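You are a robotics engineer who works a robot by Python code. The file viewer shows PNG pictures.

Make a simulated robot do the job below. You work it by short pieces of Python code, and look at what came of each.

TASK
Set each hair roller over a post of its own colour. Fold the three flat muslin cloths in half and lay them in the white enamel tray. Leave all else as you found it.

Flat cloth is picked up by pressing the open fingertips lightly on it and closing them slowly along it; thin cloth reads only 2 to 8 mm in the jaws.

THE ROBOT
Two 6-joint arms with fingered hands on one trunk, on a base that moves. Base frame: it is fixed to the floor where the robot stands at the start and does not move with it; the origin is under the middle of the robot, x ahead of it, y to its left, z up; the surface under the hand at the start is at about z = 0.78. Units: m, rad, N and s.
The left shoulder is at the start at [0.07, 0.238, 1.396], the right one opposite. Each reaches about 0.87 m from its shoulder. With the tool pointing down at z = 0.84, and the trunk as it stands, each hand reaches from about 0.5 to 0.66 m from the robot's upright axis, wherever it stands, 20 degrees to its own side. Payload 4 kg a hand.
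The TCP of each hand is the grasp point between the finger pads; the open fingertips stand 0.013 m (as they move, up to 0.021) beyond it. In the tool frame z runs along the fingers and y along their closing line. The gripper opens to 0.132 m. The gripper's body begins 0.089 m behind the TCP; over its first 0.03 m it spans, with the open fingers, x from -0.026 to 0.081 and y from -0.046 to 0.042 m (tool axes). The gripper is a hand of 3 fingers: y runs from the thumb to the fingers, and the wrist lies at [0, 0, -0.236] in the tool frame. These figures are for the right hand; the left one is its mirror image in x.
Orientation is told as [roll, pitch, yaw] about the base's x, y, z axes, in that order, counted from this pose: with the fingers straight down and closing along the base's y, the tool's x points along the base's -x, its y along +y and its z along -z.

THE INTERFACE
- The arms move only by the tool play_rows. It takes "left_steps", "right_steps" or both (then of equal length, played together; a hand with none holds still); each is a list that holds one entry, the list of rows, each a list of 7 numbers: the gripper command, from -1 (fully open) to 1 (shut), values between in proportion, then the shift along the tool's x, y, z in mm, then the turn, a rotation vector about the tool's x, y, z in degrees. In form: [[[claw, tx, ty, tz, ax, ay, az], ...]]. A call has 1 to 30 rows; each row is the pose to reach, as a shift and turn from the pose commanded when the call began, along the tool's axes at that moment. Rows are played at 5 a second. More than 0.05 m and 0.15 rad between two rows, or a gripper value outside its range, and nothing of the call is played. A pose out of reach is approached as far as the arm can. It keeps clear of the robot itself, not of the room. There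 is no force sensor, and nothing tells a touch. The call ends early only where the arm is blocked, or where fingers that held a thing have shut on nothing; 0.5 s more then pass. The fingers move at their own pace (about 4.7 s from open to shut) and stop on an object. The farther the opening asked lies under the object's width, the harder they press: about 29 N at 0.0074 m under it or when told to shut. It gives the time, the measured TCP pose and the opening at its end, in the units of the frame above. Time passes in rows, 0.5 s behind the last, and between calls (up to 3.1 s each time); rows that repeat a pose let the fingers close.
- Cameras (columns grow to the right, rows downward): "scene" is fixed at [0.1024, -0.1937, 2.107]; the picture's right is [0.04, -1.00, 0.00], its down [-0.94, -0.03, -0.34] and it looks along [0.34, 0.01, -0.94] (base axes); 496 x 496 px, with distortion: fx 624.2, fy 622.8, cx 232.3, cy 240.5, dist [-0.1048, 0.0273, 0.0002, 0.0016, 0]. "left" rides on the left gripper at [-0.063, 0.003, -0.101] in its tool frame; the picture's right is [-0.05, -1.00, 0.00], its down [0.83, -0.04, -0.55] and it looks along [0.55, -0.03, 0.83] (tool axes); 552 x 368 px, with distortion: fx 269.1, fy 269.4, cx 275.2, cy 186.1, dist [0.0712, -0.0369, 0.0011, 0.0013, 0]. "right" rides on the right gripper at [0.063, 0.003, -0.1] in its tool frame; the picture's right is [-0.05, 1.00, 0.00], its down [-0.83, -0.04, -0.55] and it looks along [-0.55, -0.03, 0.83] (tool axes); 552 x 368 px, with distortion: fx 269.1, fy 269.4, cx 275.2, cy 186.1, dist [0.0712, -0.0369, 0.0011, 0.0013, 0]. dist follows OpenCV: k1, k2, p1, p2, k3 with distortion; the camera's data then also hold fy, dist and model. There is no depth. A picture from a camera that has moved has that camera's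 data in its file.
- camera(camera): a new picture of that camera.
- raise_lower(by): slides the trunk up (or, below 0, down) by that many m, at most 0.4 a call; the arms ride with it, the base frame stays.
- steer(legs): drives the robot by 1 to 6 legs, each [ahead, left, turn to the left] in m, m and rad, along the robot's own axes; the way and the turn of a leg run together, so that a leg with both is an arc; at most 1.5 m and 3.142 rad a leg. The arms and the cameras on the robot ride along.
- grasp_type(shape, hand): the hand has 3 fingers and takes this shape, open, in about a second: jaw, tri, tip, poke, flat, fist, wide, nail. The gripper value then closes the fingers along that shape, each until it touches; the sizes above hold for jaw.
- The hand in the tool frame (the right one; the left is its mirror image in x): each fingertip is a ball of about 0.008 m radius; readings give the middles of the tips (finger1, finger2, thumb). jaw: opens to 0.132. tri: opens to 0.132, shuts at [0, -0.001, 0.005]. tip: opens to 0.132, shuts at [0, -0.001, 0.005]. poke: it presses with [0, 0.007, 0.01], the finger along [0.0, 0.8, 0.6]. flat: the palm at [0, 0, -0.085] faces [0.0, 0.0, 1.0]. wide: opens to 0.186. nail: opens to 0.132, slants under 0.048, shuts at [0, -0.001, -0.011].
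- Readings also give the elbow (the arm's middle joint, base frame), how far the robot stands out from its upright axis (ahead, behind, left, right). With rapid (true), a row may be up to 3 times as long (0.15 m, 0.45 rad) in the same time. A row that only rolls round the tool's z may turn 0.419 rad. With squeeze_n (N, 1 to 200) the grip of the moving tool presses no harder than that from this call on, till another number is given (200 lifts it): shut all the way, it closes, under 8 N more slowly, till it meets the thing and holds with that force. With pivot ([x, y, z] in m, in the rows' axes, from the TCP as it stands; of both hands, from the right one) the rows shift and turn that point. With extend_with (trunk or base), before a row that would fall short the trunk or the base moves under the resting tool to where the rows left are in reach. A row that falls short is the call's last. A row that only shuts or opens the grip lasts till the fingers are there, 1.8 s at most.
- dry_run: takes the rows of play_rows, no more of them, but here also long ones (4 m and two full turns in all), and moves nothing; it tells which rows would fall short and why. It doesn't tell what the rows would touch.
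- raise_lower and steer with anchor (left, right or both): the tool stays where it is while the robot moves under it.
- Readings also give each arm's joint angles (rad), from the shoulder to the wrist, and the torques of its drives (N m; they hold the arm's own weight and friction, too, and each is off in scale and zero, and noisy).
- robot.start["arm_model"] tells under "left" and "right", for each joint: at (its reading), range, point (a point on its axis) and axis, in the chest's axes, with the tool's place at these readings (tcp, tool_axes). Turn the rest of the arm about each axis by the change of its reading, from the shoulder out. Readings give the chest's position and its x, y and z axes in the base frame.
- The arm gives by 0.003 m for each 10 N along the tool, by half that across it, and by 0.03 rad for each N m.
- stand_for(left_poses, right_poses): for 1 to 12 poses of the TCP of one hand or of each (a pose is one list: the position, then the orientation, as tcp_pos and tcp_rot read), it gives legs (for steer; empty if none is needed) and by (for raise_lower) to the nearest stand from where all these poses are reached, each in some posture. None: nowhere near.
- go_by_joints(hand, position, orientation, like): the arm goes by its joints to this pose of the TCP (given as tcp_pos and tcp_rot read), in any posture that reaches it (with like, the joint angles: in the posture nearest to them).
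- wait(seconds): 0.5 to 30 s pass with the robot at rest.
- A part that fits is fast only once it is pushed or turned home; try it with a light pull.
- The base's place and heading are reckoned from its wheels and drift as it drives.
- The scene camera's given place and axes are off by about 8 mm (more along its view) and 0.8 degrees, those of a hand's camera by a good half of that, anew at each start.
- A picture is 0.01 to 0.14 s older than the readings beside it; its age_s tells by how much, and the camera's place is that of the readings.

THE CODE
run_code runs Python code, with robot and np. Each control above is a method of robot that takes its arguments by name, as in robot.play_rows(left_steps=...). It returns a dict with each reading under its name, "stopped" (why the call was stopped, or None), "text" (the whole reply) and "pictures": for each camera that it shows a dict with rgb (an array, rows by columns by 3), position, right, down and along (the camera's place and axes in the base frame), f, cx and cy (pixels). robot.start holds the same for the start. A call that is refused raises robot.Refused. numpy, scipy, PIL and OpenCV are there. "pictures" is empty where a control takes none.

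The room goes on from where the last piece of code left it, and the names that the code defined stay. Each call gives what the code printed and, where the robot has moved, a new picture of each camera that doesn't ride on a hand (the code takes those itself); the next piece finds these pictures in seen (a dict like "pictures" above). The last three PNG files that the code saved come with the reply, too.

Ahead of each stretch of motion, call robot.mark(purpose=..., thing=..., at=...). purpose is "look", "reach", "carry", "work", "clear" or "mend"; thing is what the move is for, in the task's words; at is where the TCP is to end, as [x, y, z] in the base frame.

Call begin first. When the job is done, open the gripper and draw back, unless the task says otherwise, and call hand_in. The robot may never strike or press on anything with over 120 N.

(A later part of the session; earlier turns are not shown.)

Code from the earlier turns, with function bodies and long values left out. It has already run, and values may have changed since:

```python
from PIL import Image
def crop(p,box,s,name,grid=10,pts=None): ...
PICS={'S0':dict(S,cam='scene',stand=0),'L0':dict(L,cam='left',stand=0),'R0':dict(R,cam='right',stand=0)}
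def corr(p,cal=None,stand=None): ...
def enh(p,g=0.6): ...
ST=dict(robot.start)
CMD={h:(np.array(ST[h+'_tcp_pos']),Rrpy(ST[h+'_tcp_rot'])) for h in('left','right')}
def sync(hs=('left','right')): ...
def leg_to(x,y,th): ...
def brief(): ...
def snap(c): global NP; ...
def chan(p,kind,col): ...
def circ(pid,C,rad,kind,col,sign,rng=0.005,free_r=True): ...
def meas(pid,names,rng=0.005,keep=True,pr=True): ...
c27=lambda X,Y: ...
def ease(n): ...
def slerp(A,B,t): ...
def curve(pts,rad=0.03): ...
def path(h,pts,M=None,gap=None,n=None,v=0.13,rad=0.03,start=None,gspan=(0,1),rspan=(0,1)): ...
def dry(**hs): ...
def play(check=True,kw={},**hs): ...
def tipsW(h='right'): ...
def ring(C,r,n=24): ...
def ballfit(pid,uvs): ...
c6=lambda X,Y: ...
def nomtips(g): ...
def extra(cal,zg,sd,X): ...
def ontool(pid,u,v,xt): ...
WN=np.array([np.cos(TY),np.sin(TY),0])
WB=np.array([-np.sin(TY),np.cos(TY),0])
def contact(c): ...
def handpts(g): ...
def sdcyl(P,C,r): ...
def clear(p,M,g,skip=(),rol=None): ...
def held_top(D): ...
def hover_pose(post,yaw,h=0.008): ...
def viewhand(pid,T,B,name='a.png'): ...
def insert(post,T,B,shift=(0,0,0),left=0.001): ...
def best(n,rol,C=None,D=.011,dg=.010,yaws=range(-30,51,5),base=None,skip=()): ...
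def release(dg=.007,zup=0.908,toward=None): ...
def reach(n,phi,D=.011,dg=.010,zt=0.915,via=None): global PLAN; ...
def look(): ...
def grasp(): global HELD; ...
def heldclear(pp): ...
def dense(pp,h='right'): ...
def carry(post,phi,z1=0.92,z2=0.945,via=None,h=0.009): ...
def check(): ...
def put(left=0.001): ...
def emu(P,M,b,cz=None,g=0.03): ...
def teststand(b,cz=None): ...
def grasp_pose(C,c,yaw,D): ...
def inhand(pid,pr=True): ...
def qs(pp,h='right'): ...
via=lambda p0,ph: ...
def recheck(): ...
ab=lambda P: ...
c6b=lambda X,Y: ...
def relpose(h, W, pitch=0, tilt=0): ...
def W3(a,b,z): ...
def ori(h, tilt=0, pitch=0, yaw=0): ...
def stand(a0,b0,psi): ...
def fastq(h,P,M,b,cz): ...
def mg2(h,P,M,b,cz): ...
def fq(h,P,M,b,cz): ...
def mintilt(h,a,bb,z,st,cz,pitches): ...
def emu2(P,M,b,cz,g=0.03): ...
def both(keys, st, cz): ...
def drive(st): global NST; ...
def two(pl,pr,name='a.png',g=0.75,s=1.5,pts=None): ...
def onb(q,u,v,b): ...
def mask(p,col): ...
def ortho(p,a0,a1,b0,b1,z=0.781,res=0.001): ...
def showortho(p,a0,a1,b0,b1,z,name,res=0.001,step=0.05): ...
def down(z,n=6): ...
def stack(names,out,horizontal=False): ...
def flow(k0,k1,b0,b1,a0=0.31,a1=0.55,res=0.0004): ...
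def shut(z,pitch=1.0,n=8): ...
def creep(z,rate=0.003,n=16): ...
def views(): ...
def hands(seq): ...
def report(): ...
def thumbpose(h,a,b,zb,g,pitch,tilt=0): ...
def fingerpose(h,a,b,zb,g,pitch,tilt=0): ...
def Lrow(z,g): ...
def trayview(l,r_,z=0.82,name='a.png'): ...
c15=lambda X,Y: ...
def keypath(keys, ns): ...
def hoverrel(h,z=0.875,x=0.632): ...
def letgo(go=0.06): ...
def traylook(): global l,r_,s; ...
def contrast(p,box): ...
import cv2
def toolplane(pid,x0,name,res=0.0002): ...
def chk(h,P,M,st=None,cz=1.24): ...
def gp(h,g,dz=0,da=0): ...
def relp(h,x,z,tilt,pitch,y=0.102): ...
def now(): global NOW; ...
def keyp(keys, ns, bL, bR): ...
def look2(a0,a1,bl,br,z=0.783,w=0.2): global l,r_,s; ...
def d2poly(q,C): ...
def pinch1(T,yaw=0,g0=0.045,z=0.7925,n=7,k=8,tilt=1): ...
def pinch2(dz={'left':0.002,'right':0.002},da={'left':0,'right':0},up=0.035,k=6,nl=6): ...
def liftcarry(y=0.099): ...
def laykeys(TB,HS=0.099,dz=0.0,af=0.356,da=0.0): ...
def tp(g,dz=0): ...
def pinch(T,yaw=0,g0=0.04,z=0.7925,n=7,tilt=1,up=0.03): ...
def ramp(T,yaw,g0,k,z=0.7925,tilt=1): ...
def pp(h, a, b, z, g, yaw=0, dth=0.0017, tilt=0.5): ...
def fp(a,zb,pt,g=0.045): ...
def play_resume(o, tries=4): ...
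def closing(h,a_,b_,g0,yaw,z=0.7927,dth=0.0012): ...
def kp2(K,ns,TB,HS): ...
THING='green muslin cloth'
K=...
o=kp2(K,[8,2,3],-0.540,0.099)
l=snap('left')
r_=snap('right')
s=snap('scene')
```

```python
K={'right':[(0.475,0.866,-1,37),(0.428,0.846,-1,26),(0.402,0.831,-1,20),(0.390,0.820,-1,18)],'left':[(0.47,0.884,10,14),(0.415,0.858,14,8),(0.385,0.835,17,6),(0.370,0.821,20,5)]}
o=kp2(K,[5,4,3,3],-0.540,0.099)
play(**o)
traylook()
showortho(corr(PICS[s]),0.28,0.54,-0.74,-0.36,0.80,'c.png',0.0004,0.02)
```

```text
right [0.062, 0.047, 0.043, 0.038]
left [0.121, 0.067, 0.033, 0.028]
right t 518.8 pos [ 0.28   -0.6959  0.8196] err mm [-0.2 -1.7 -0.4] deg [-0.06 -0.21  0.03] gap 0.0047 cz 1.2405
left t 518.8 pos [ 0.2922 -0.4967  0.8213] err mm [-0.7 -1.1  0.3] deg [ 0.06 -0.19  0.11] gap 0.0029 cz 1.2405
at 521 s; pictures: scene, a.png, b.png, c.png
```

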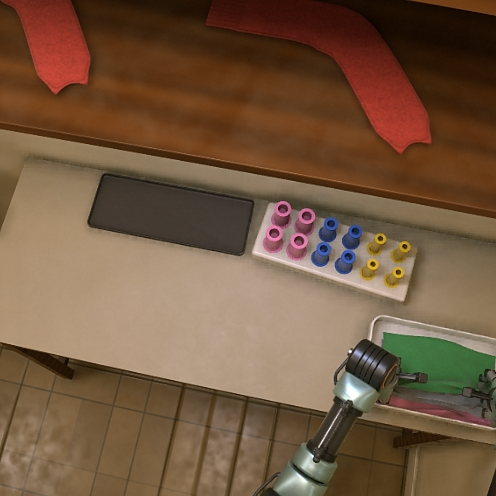

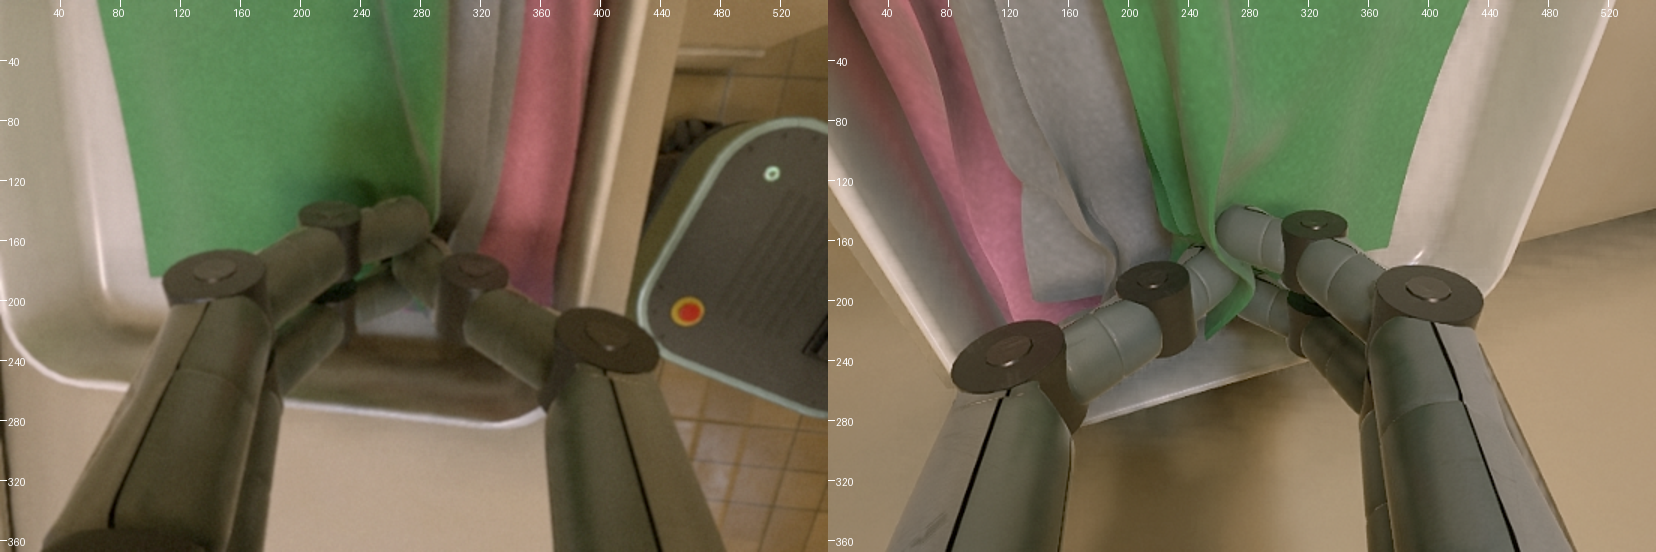

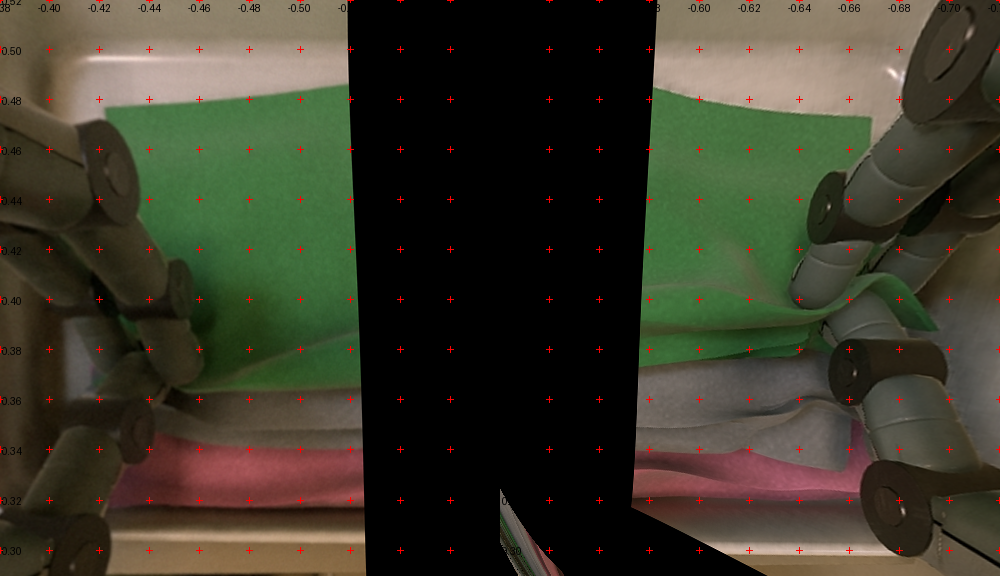

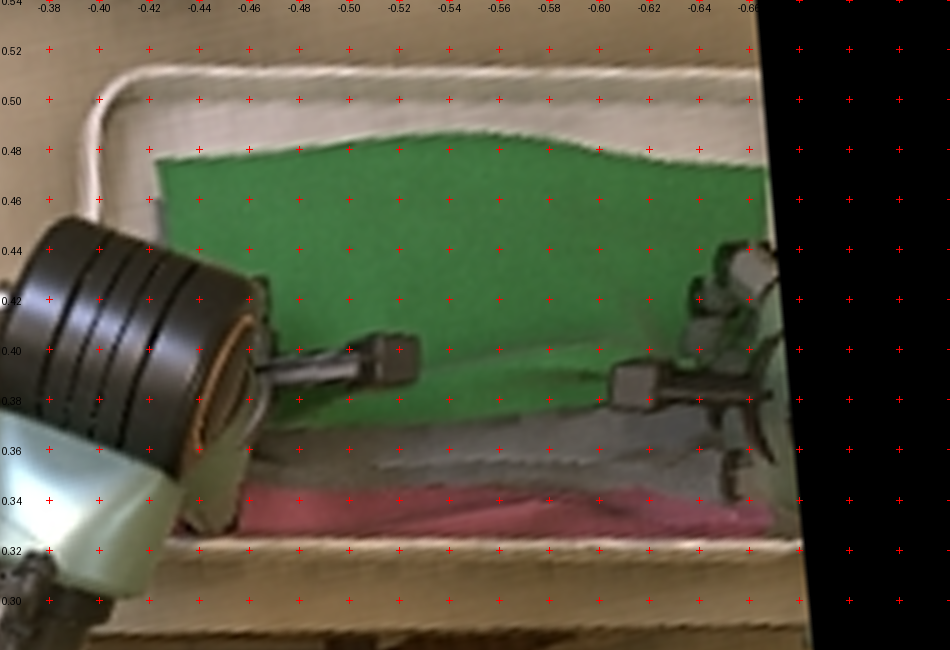

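```python
_hr=hoverrel
hoverrel=lambda h,z=0.89,x=0.636:_hr(h,z,x)
letgo(0.06)
traylook()
showortho(corr(PICS[s]),0.28,0.54,-0.74,-0.36,0.80,'c.png',0.0004,0.02)
```

```text
left t 524.8 pos [ 0.3292 -0.5007  0.8902] err mm [-0.6 -1.9  0.2] deg [-0.    0.    0.27] gap 0.0592 cz 1.2405
right t 524.8 pos [ 0.2393 -0.6794  0.8898] err mm [-0.5 -2.  -0.2] deg [ 0.03 -0.21  0.04] gap 0.059 cz 1.2405
at 525 s; pictures: scene, a.png, b.png, c.png
```

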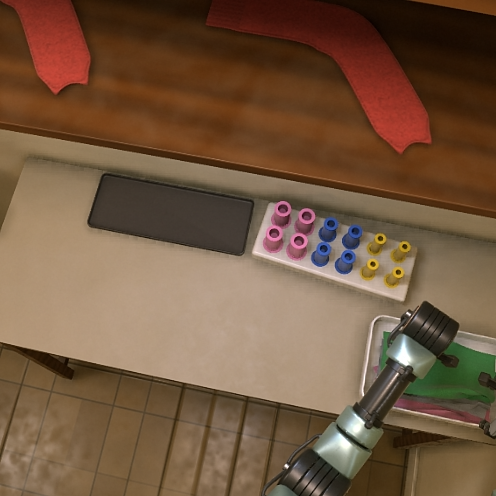

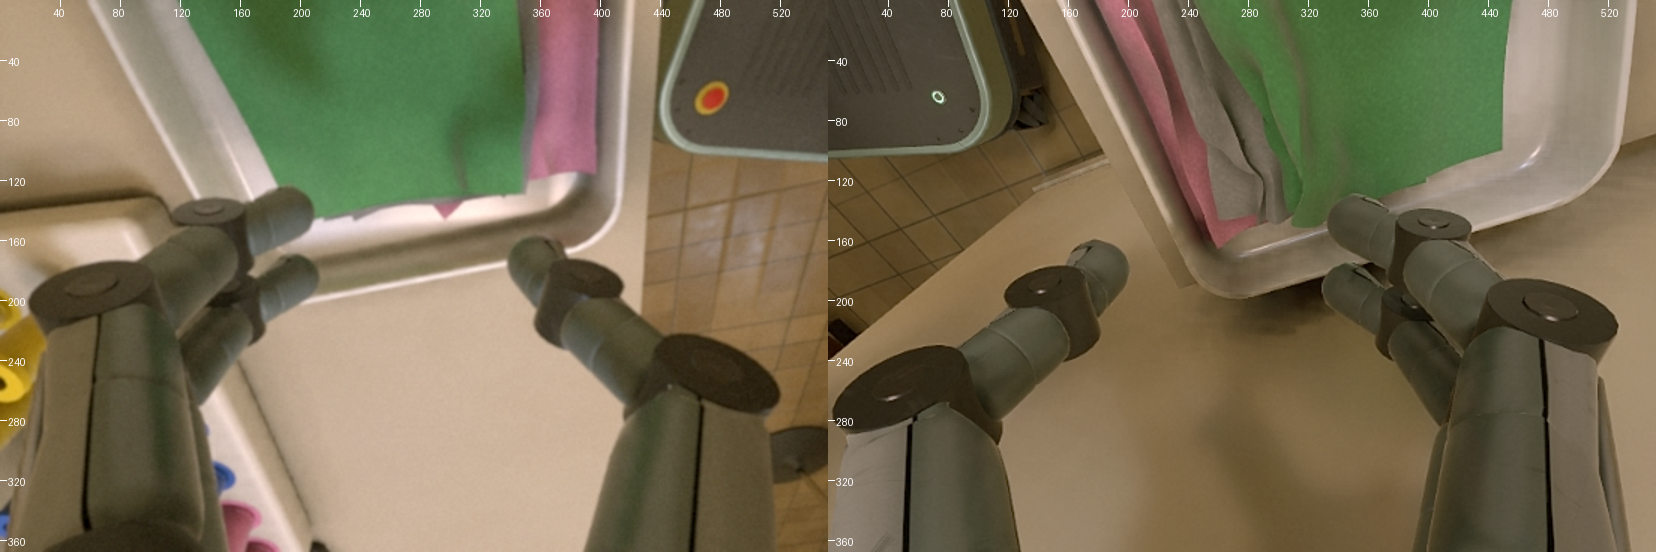

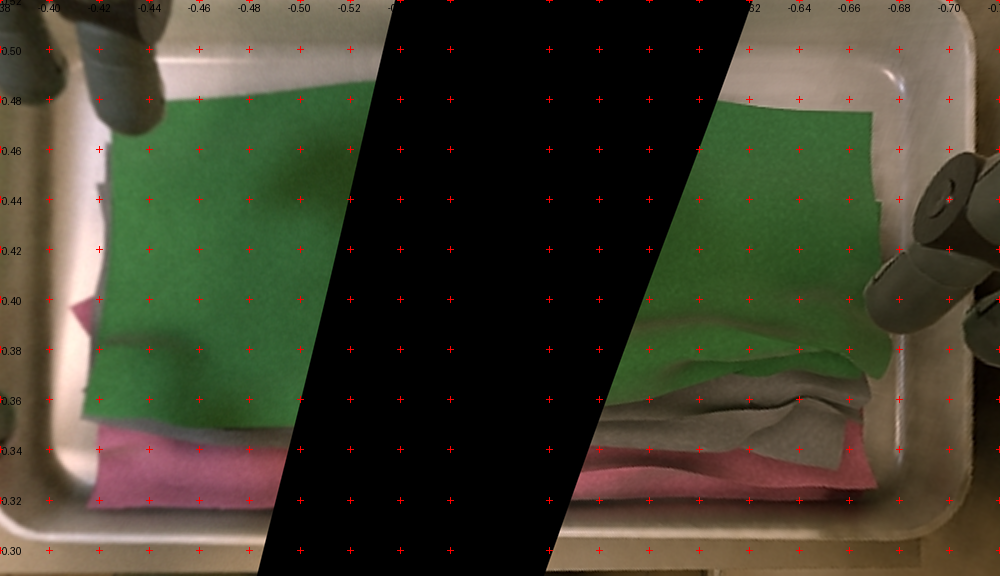

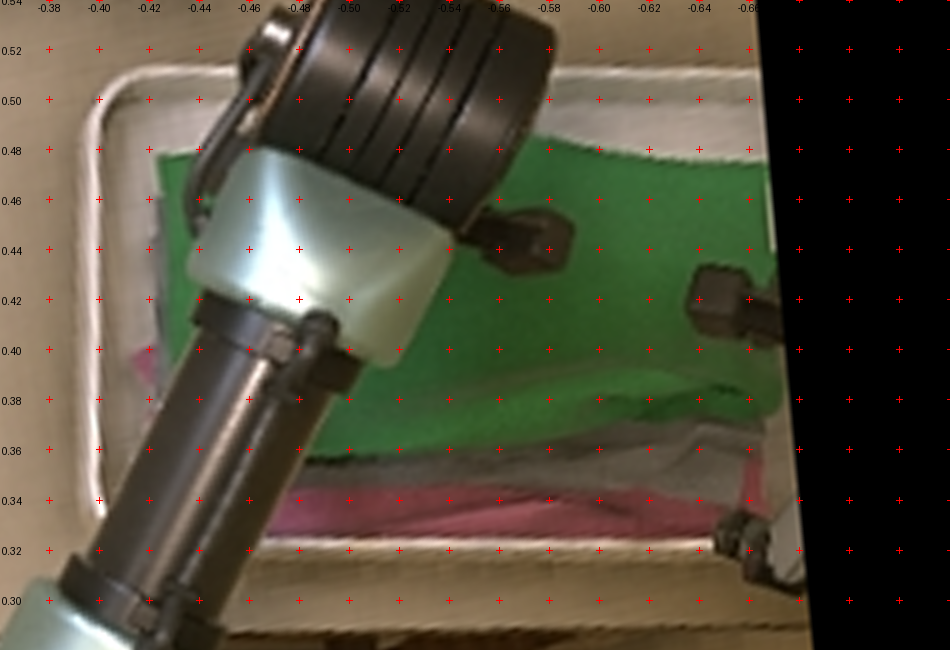

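```python
crop(enh(PICS[r_],0.8),(220,40,470,200),5,'a.png',20)
ks=[k for k,v in PICS.items() if k[0] in 'LR' and 'tcp' in v]
acc=np.zeros((700,900,3));cnt=np.zeros((700,900,1))
for k in ks:
    p=corr(PICS[k]);im=ortho(p,-1.3,0.1,-0.9,0.9,0.0,0.002).astype(float)
    if im.shape[:2]!=(700,900): im=cv2.resize(im,(900,700))
    aa,bb=np.meshgrid(0.1-0.002*np.arange(700),0.9-0.002*np.arange(900),indexing='ij')
    Pw=aa[...,None]*WN+bb[...,None]*WB-np.array(p['position'])
    x=Pw@np.array(p['right']);y=Pw@np.array(p['down']);z=Pw@np.array(p['along'])
    ok=(z>0)&(np.abs(x/z)<1.0)&(np.abs(y/z)<0.66)&(im.sum(2)>0)
    # the table hides the floor for rays that pass over it
    t=(0.78-p['position'][2])/Pw[...,2];ok&=((np.array(p['position'])+t[...,None]*Pw)@WN<0.27)
    acc+=im*ok[...,None];cnt+=ok[...,None]
Image.fromarray((acc/np.maximum(cnt,1)).astype(np.uint8)).save('b.png')
print('floor map: top a=0.1, bottom a=-1.3, left b=0.9, right b=-0.9, 2 mm a pixel')
```

```text
code57:16: RuntimeWarning: overflow encountered in cast
  P=A.reshape(-1,1)*WN+B.reshape(-1,1)*WB+[0,0,z];uv=fproj(p,P).astype(np.float32)
floor map: top a=0.1, bottom a=-1.3, left b=0.9, right b=-0.9, 2 mm a pixel
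at 525 s; pictures: a.png, b.png
```

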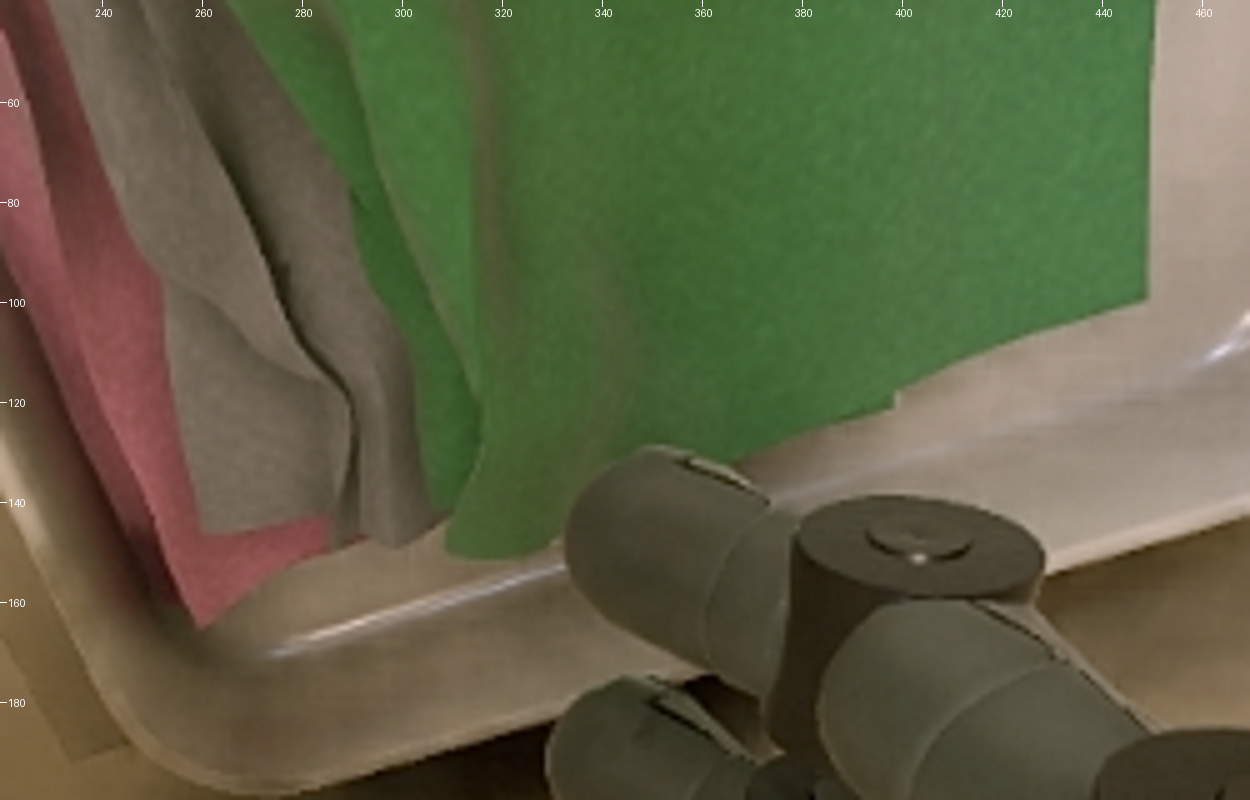

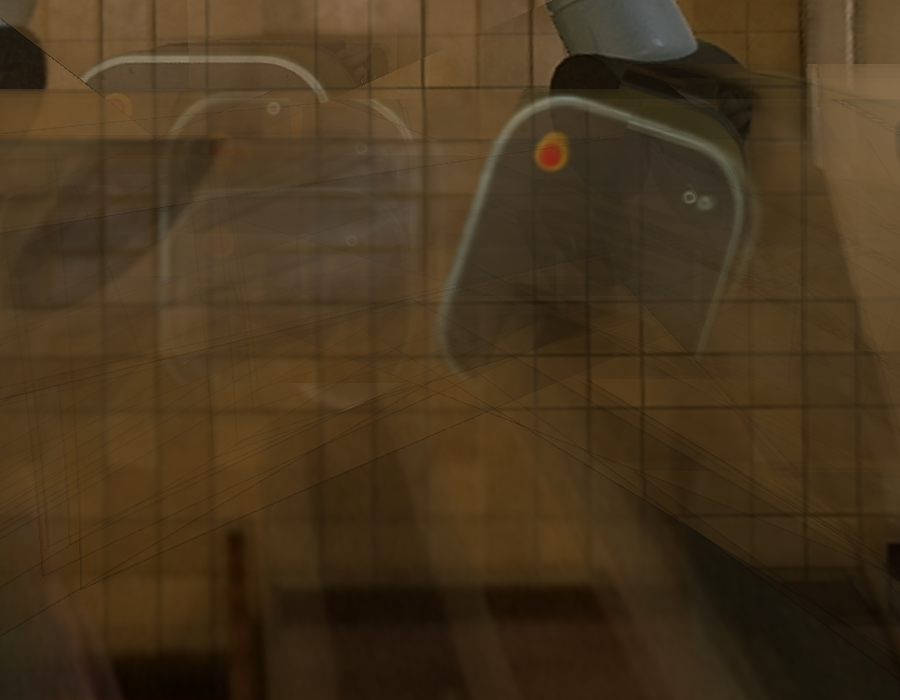

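```python
o={}
for h in CMD:
    P,M=relp(h,0.65,0.95,6,8,0.105)
    o[h]=path(h,[P],M,0.125,n=12)
robot.mark(purpose='clear',thing=THING,at=W3(0.16,-0.55,0.95).tolist())
play(**o)
drive(stand(-0.42,-0.25,-12));now()
brief()
s=snap('scene')
crop(PICS[s],(236,180,496,450),4,'a.png',0)
showortho(corr(PICS[s]),0.28,0.54,-0.70,-0.36,0.80,'b.png',0.0004,0.02)
a0=Image.fromarray(robot.start['pictures']['scene']['rgb']).resize((744,744),Image.LANCZOS);a1=Image.fromarray(PICS[s]['rgb']).resize((744,744),Image.LANCZOS)
im=Image.new('RGB',(1488,744));im.paste(a0,(0,0));im.paste(a1,(744,0));im.save('c.png')
```

```text
left t 528.2 pos [ 0.3437 -0.5026  0.95  ] err mm [-0.9 -1.9  0. ] deg [0.2  0.05 0.18] gap 0.126 cz 1.2405
right t 528.2 pos [ 0.2493 -0.69    0.9496] err mm [-0.7 -1.8 -0.4] deg [ 0.   -0.17 -0.18] gap 0.1267 cz 1.2405
t 530.5 base a,b [-0.4216 -0.2539] psi -12.3 stopped None
left [ 0.1872 -0.317   0.9497] [   7.9   -5.8 -112. ] gap 0.126 q [0.857, -0.232, 0.0, 1.21, -0.079, -1.922, 0.129]
right [ 0.1108 -0.5122  0.9492] [   8.2    6.  -110.7] gap 0.1267 q [0.853, -0.243, 0.0, 1.21, -0.084, -1.915, 0.131]
t 530.5 base [-0.4575, -0.1815, -0.379] chest [-0.4534, -0.1809, 1.2405] stopped None
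at 531 s; pictures: scene, a.png, b.png, c.png
```

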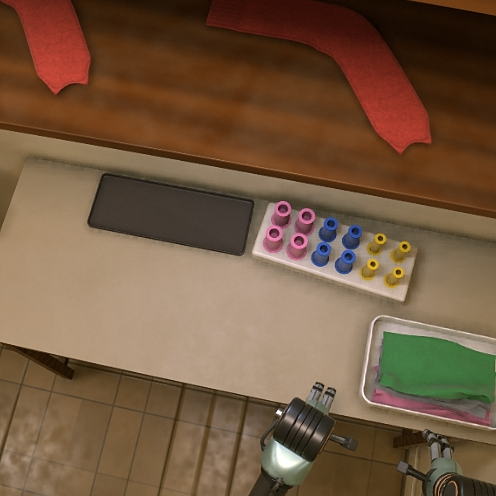

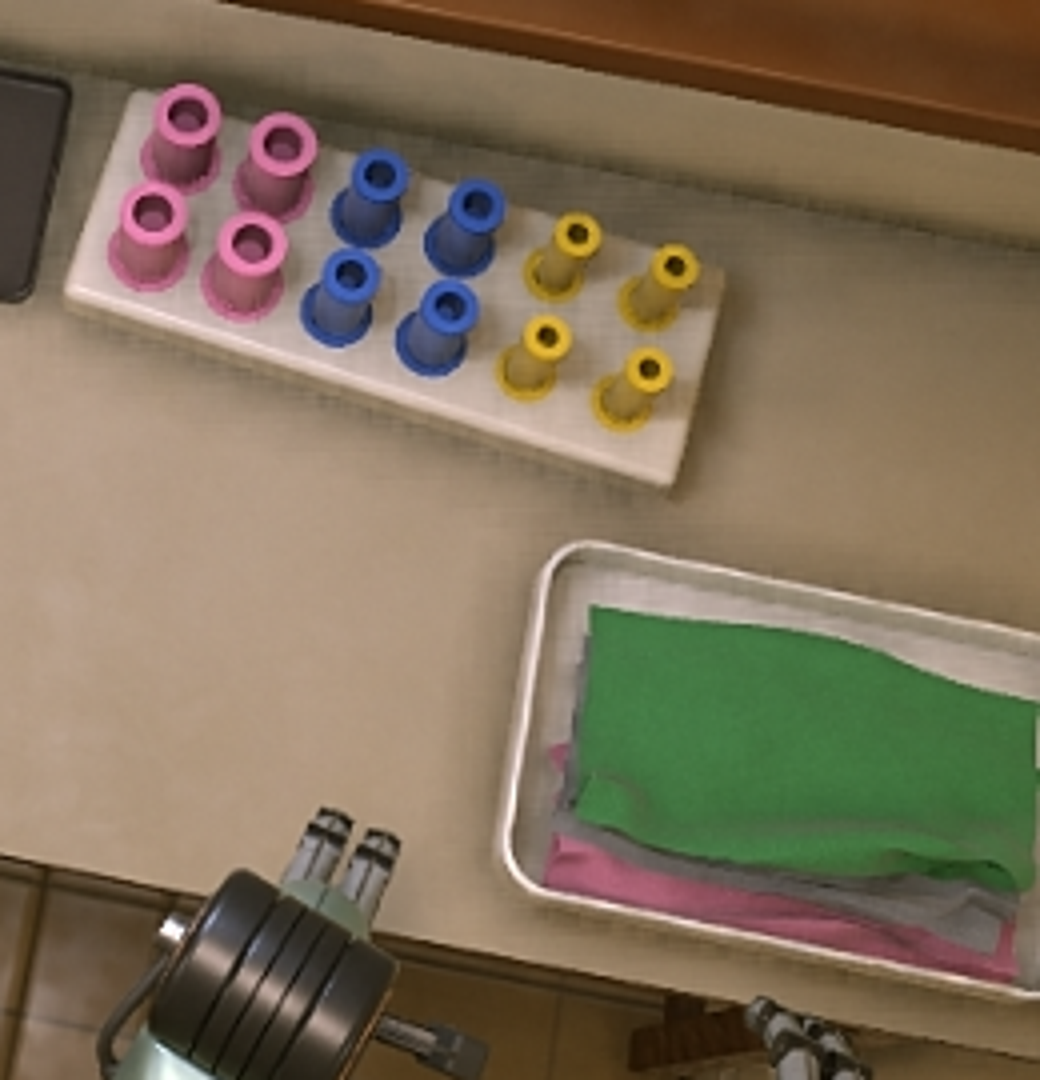

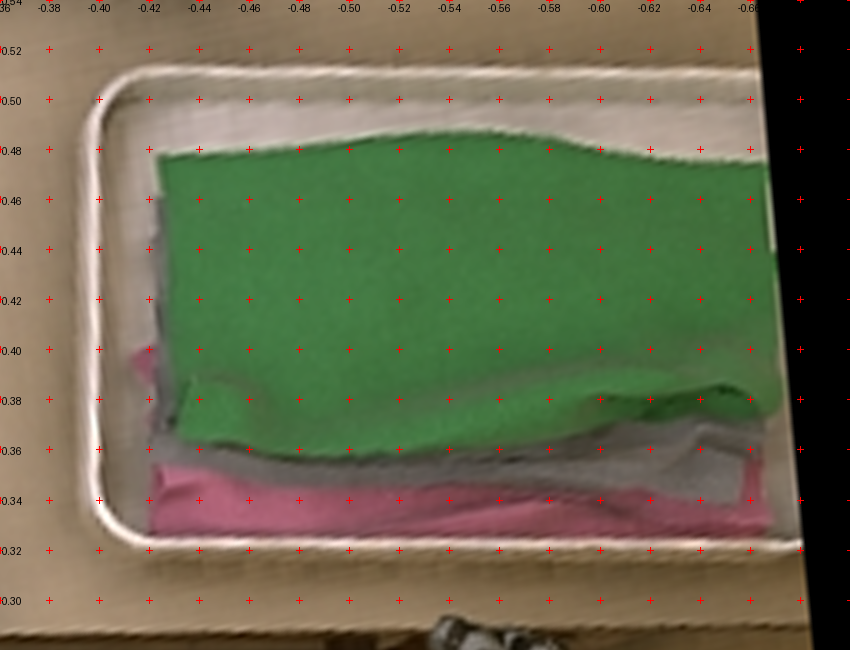

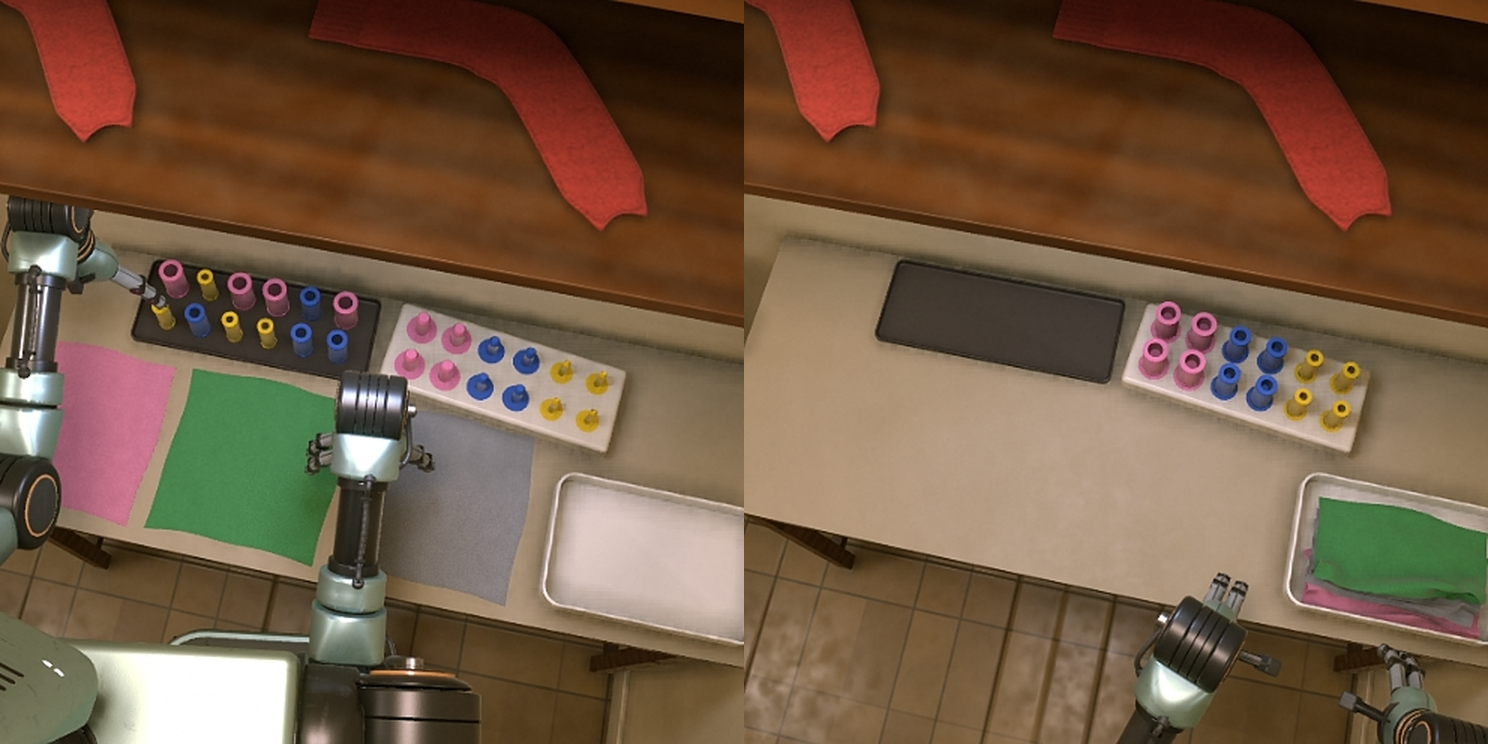

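Request:
hand_in()

```text
Handed in.
```

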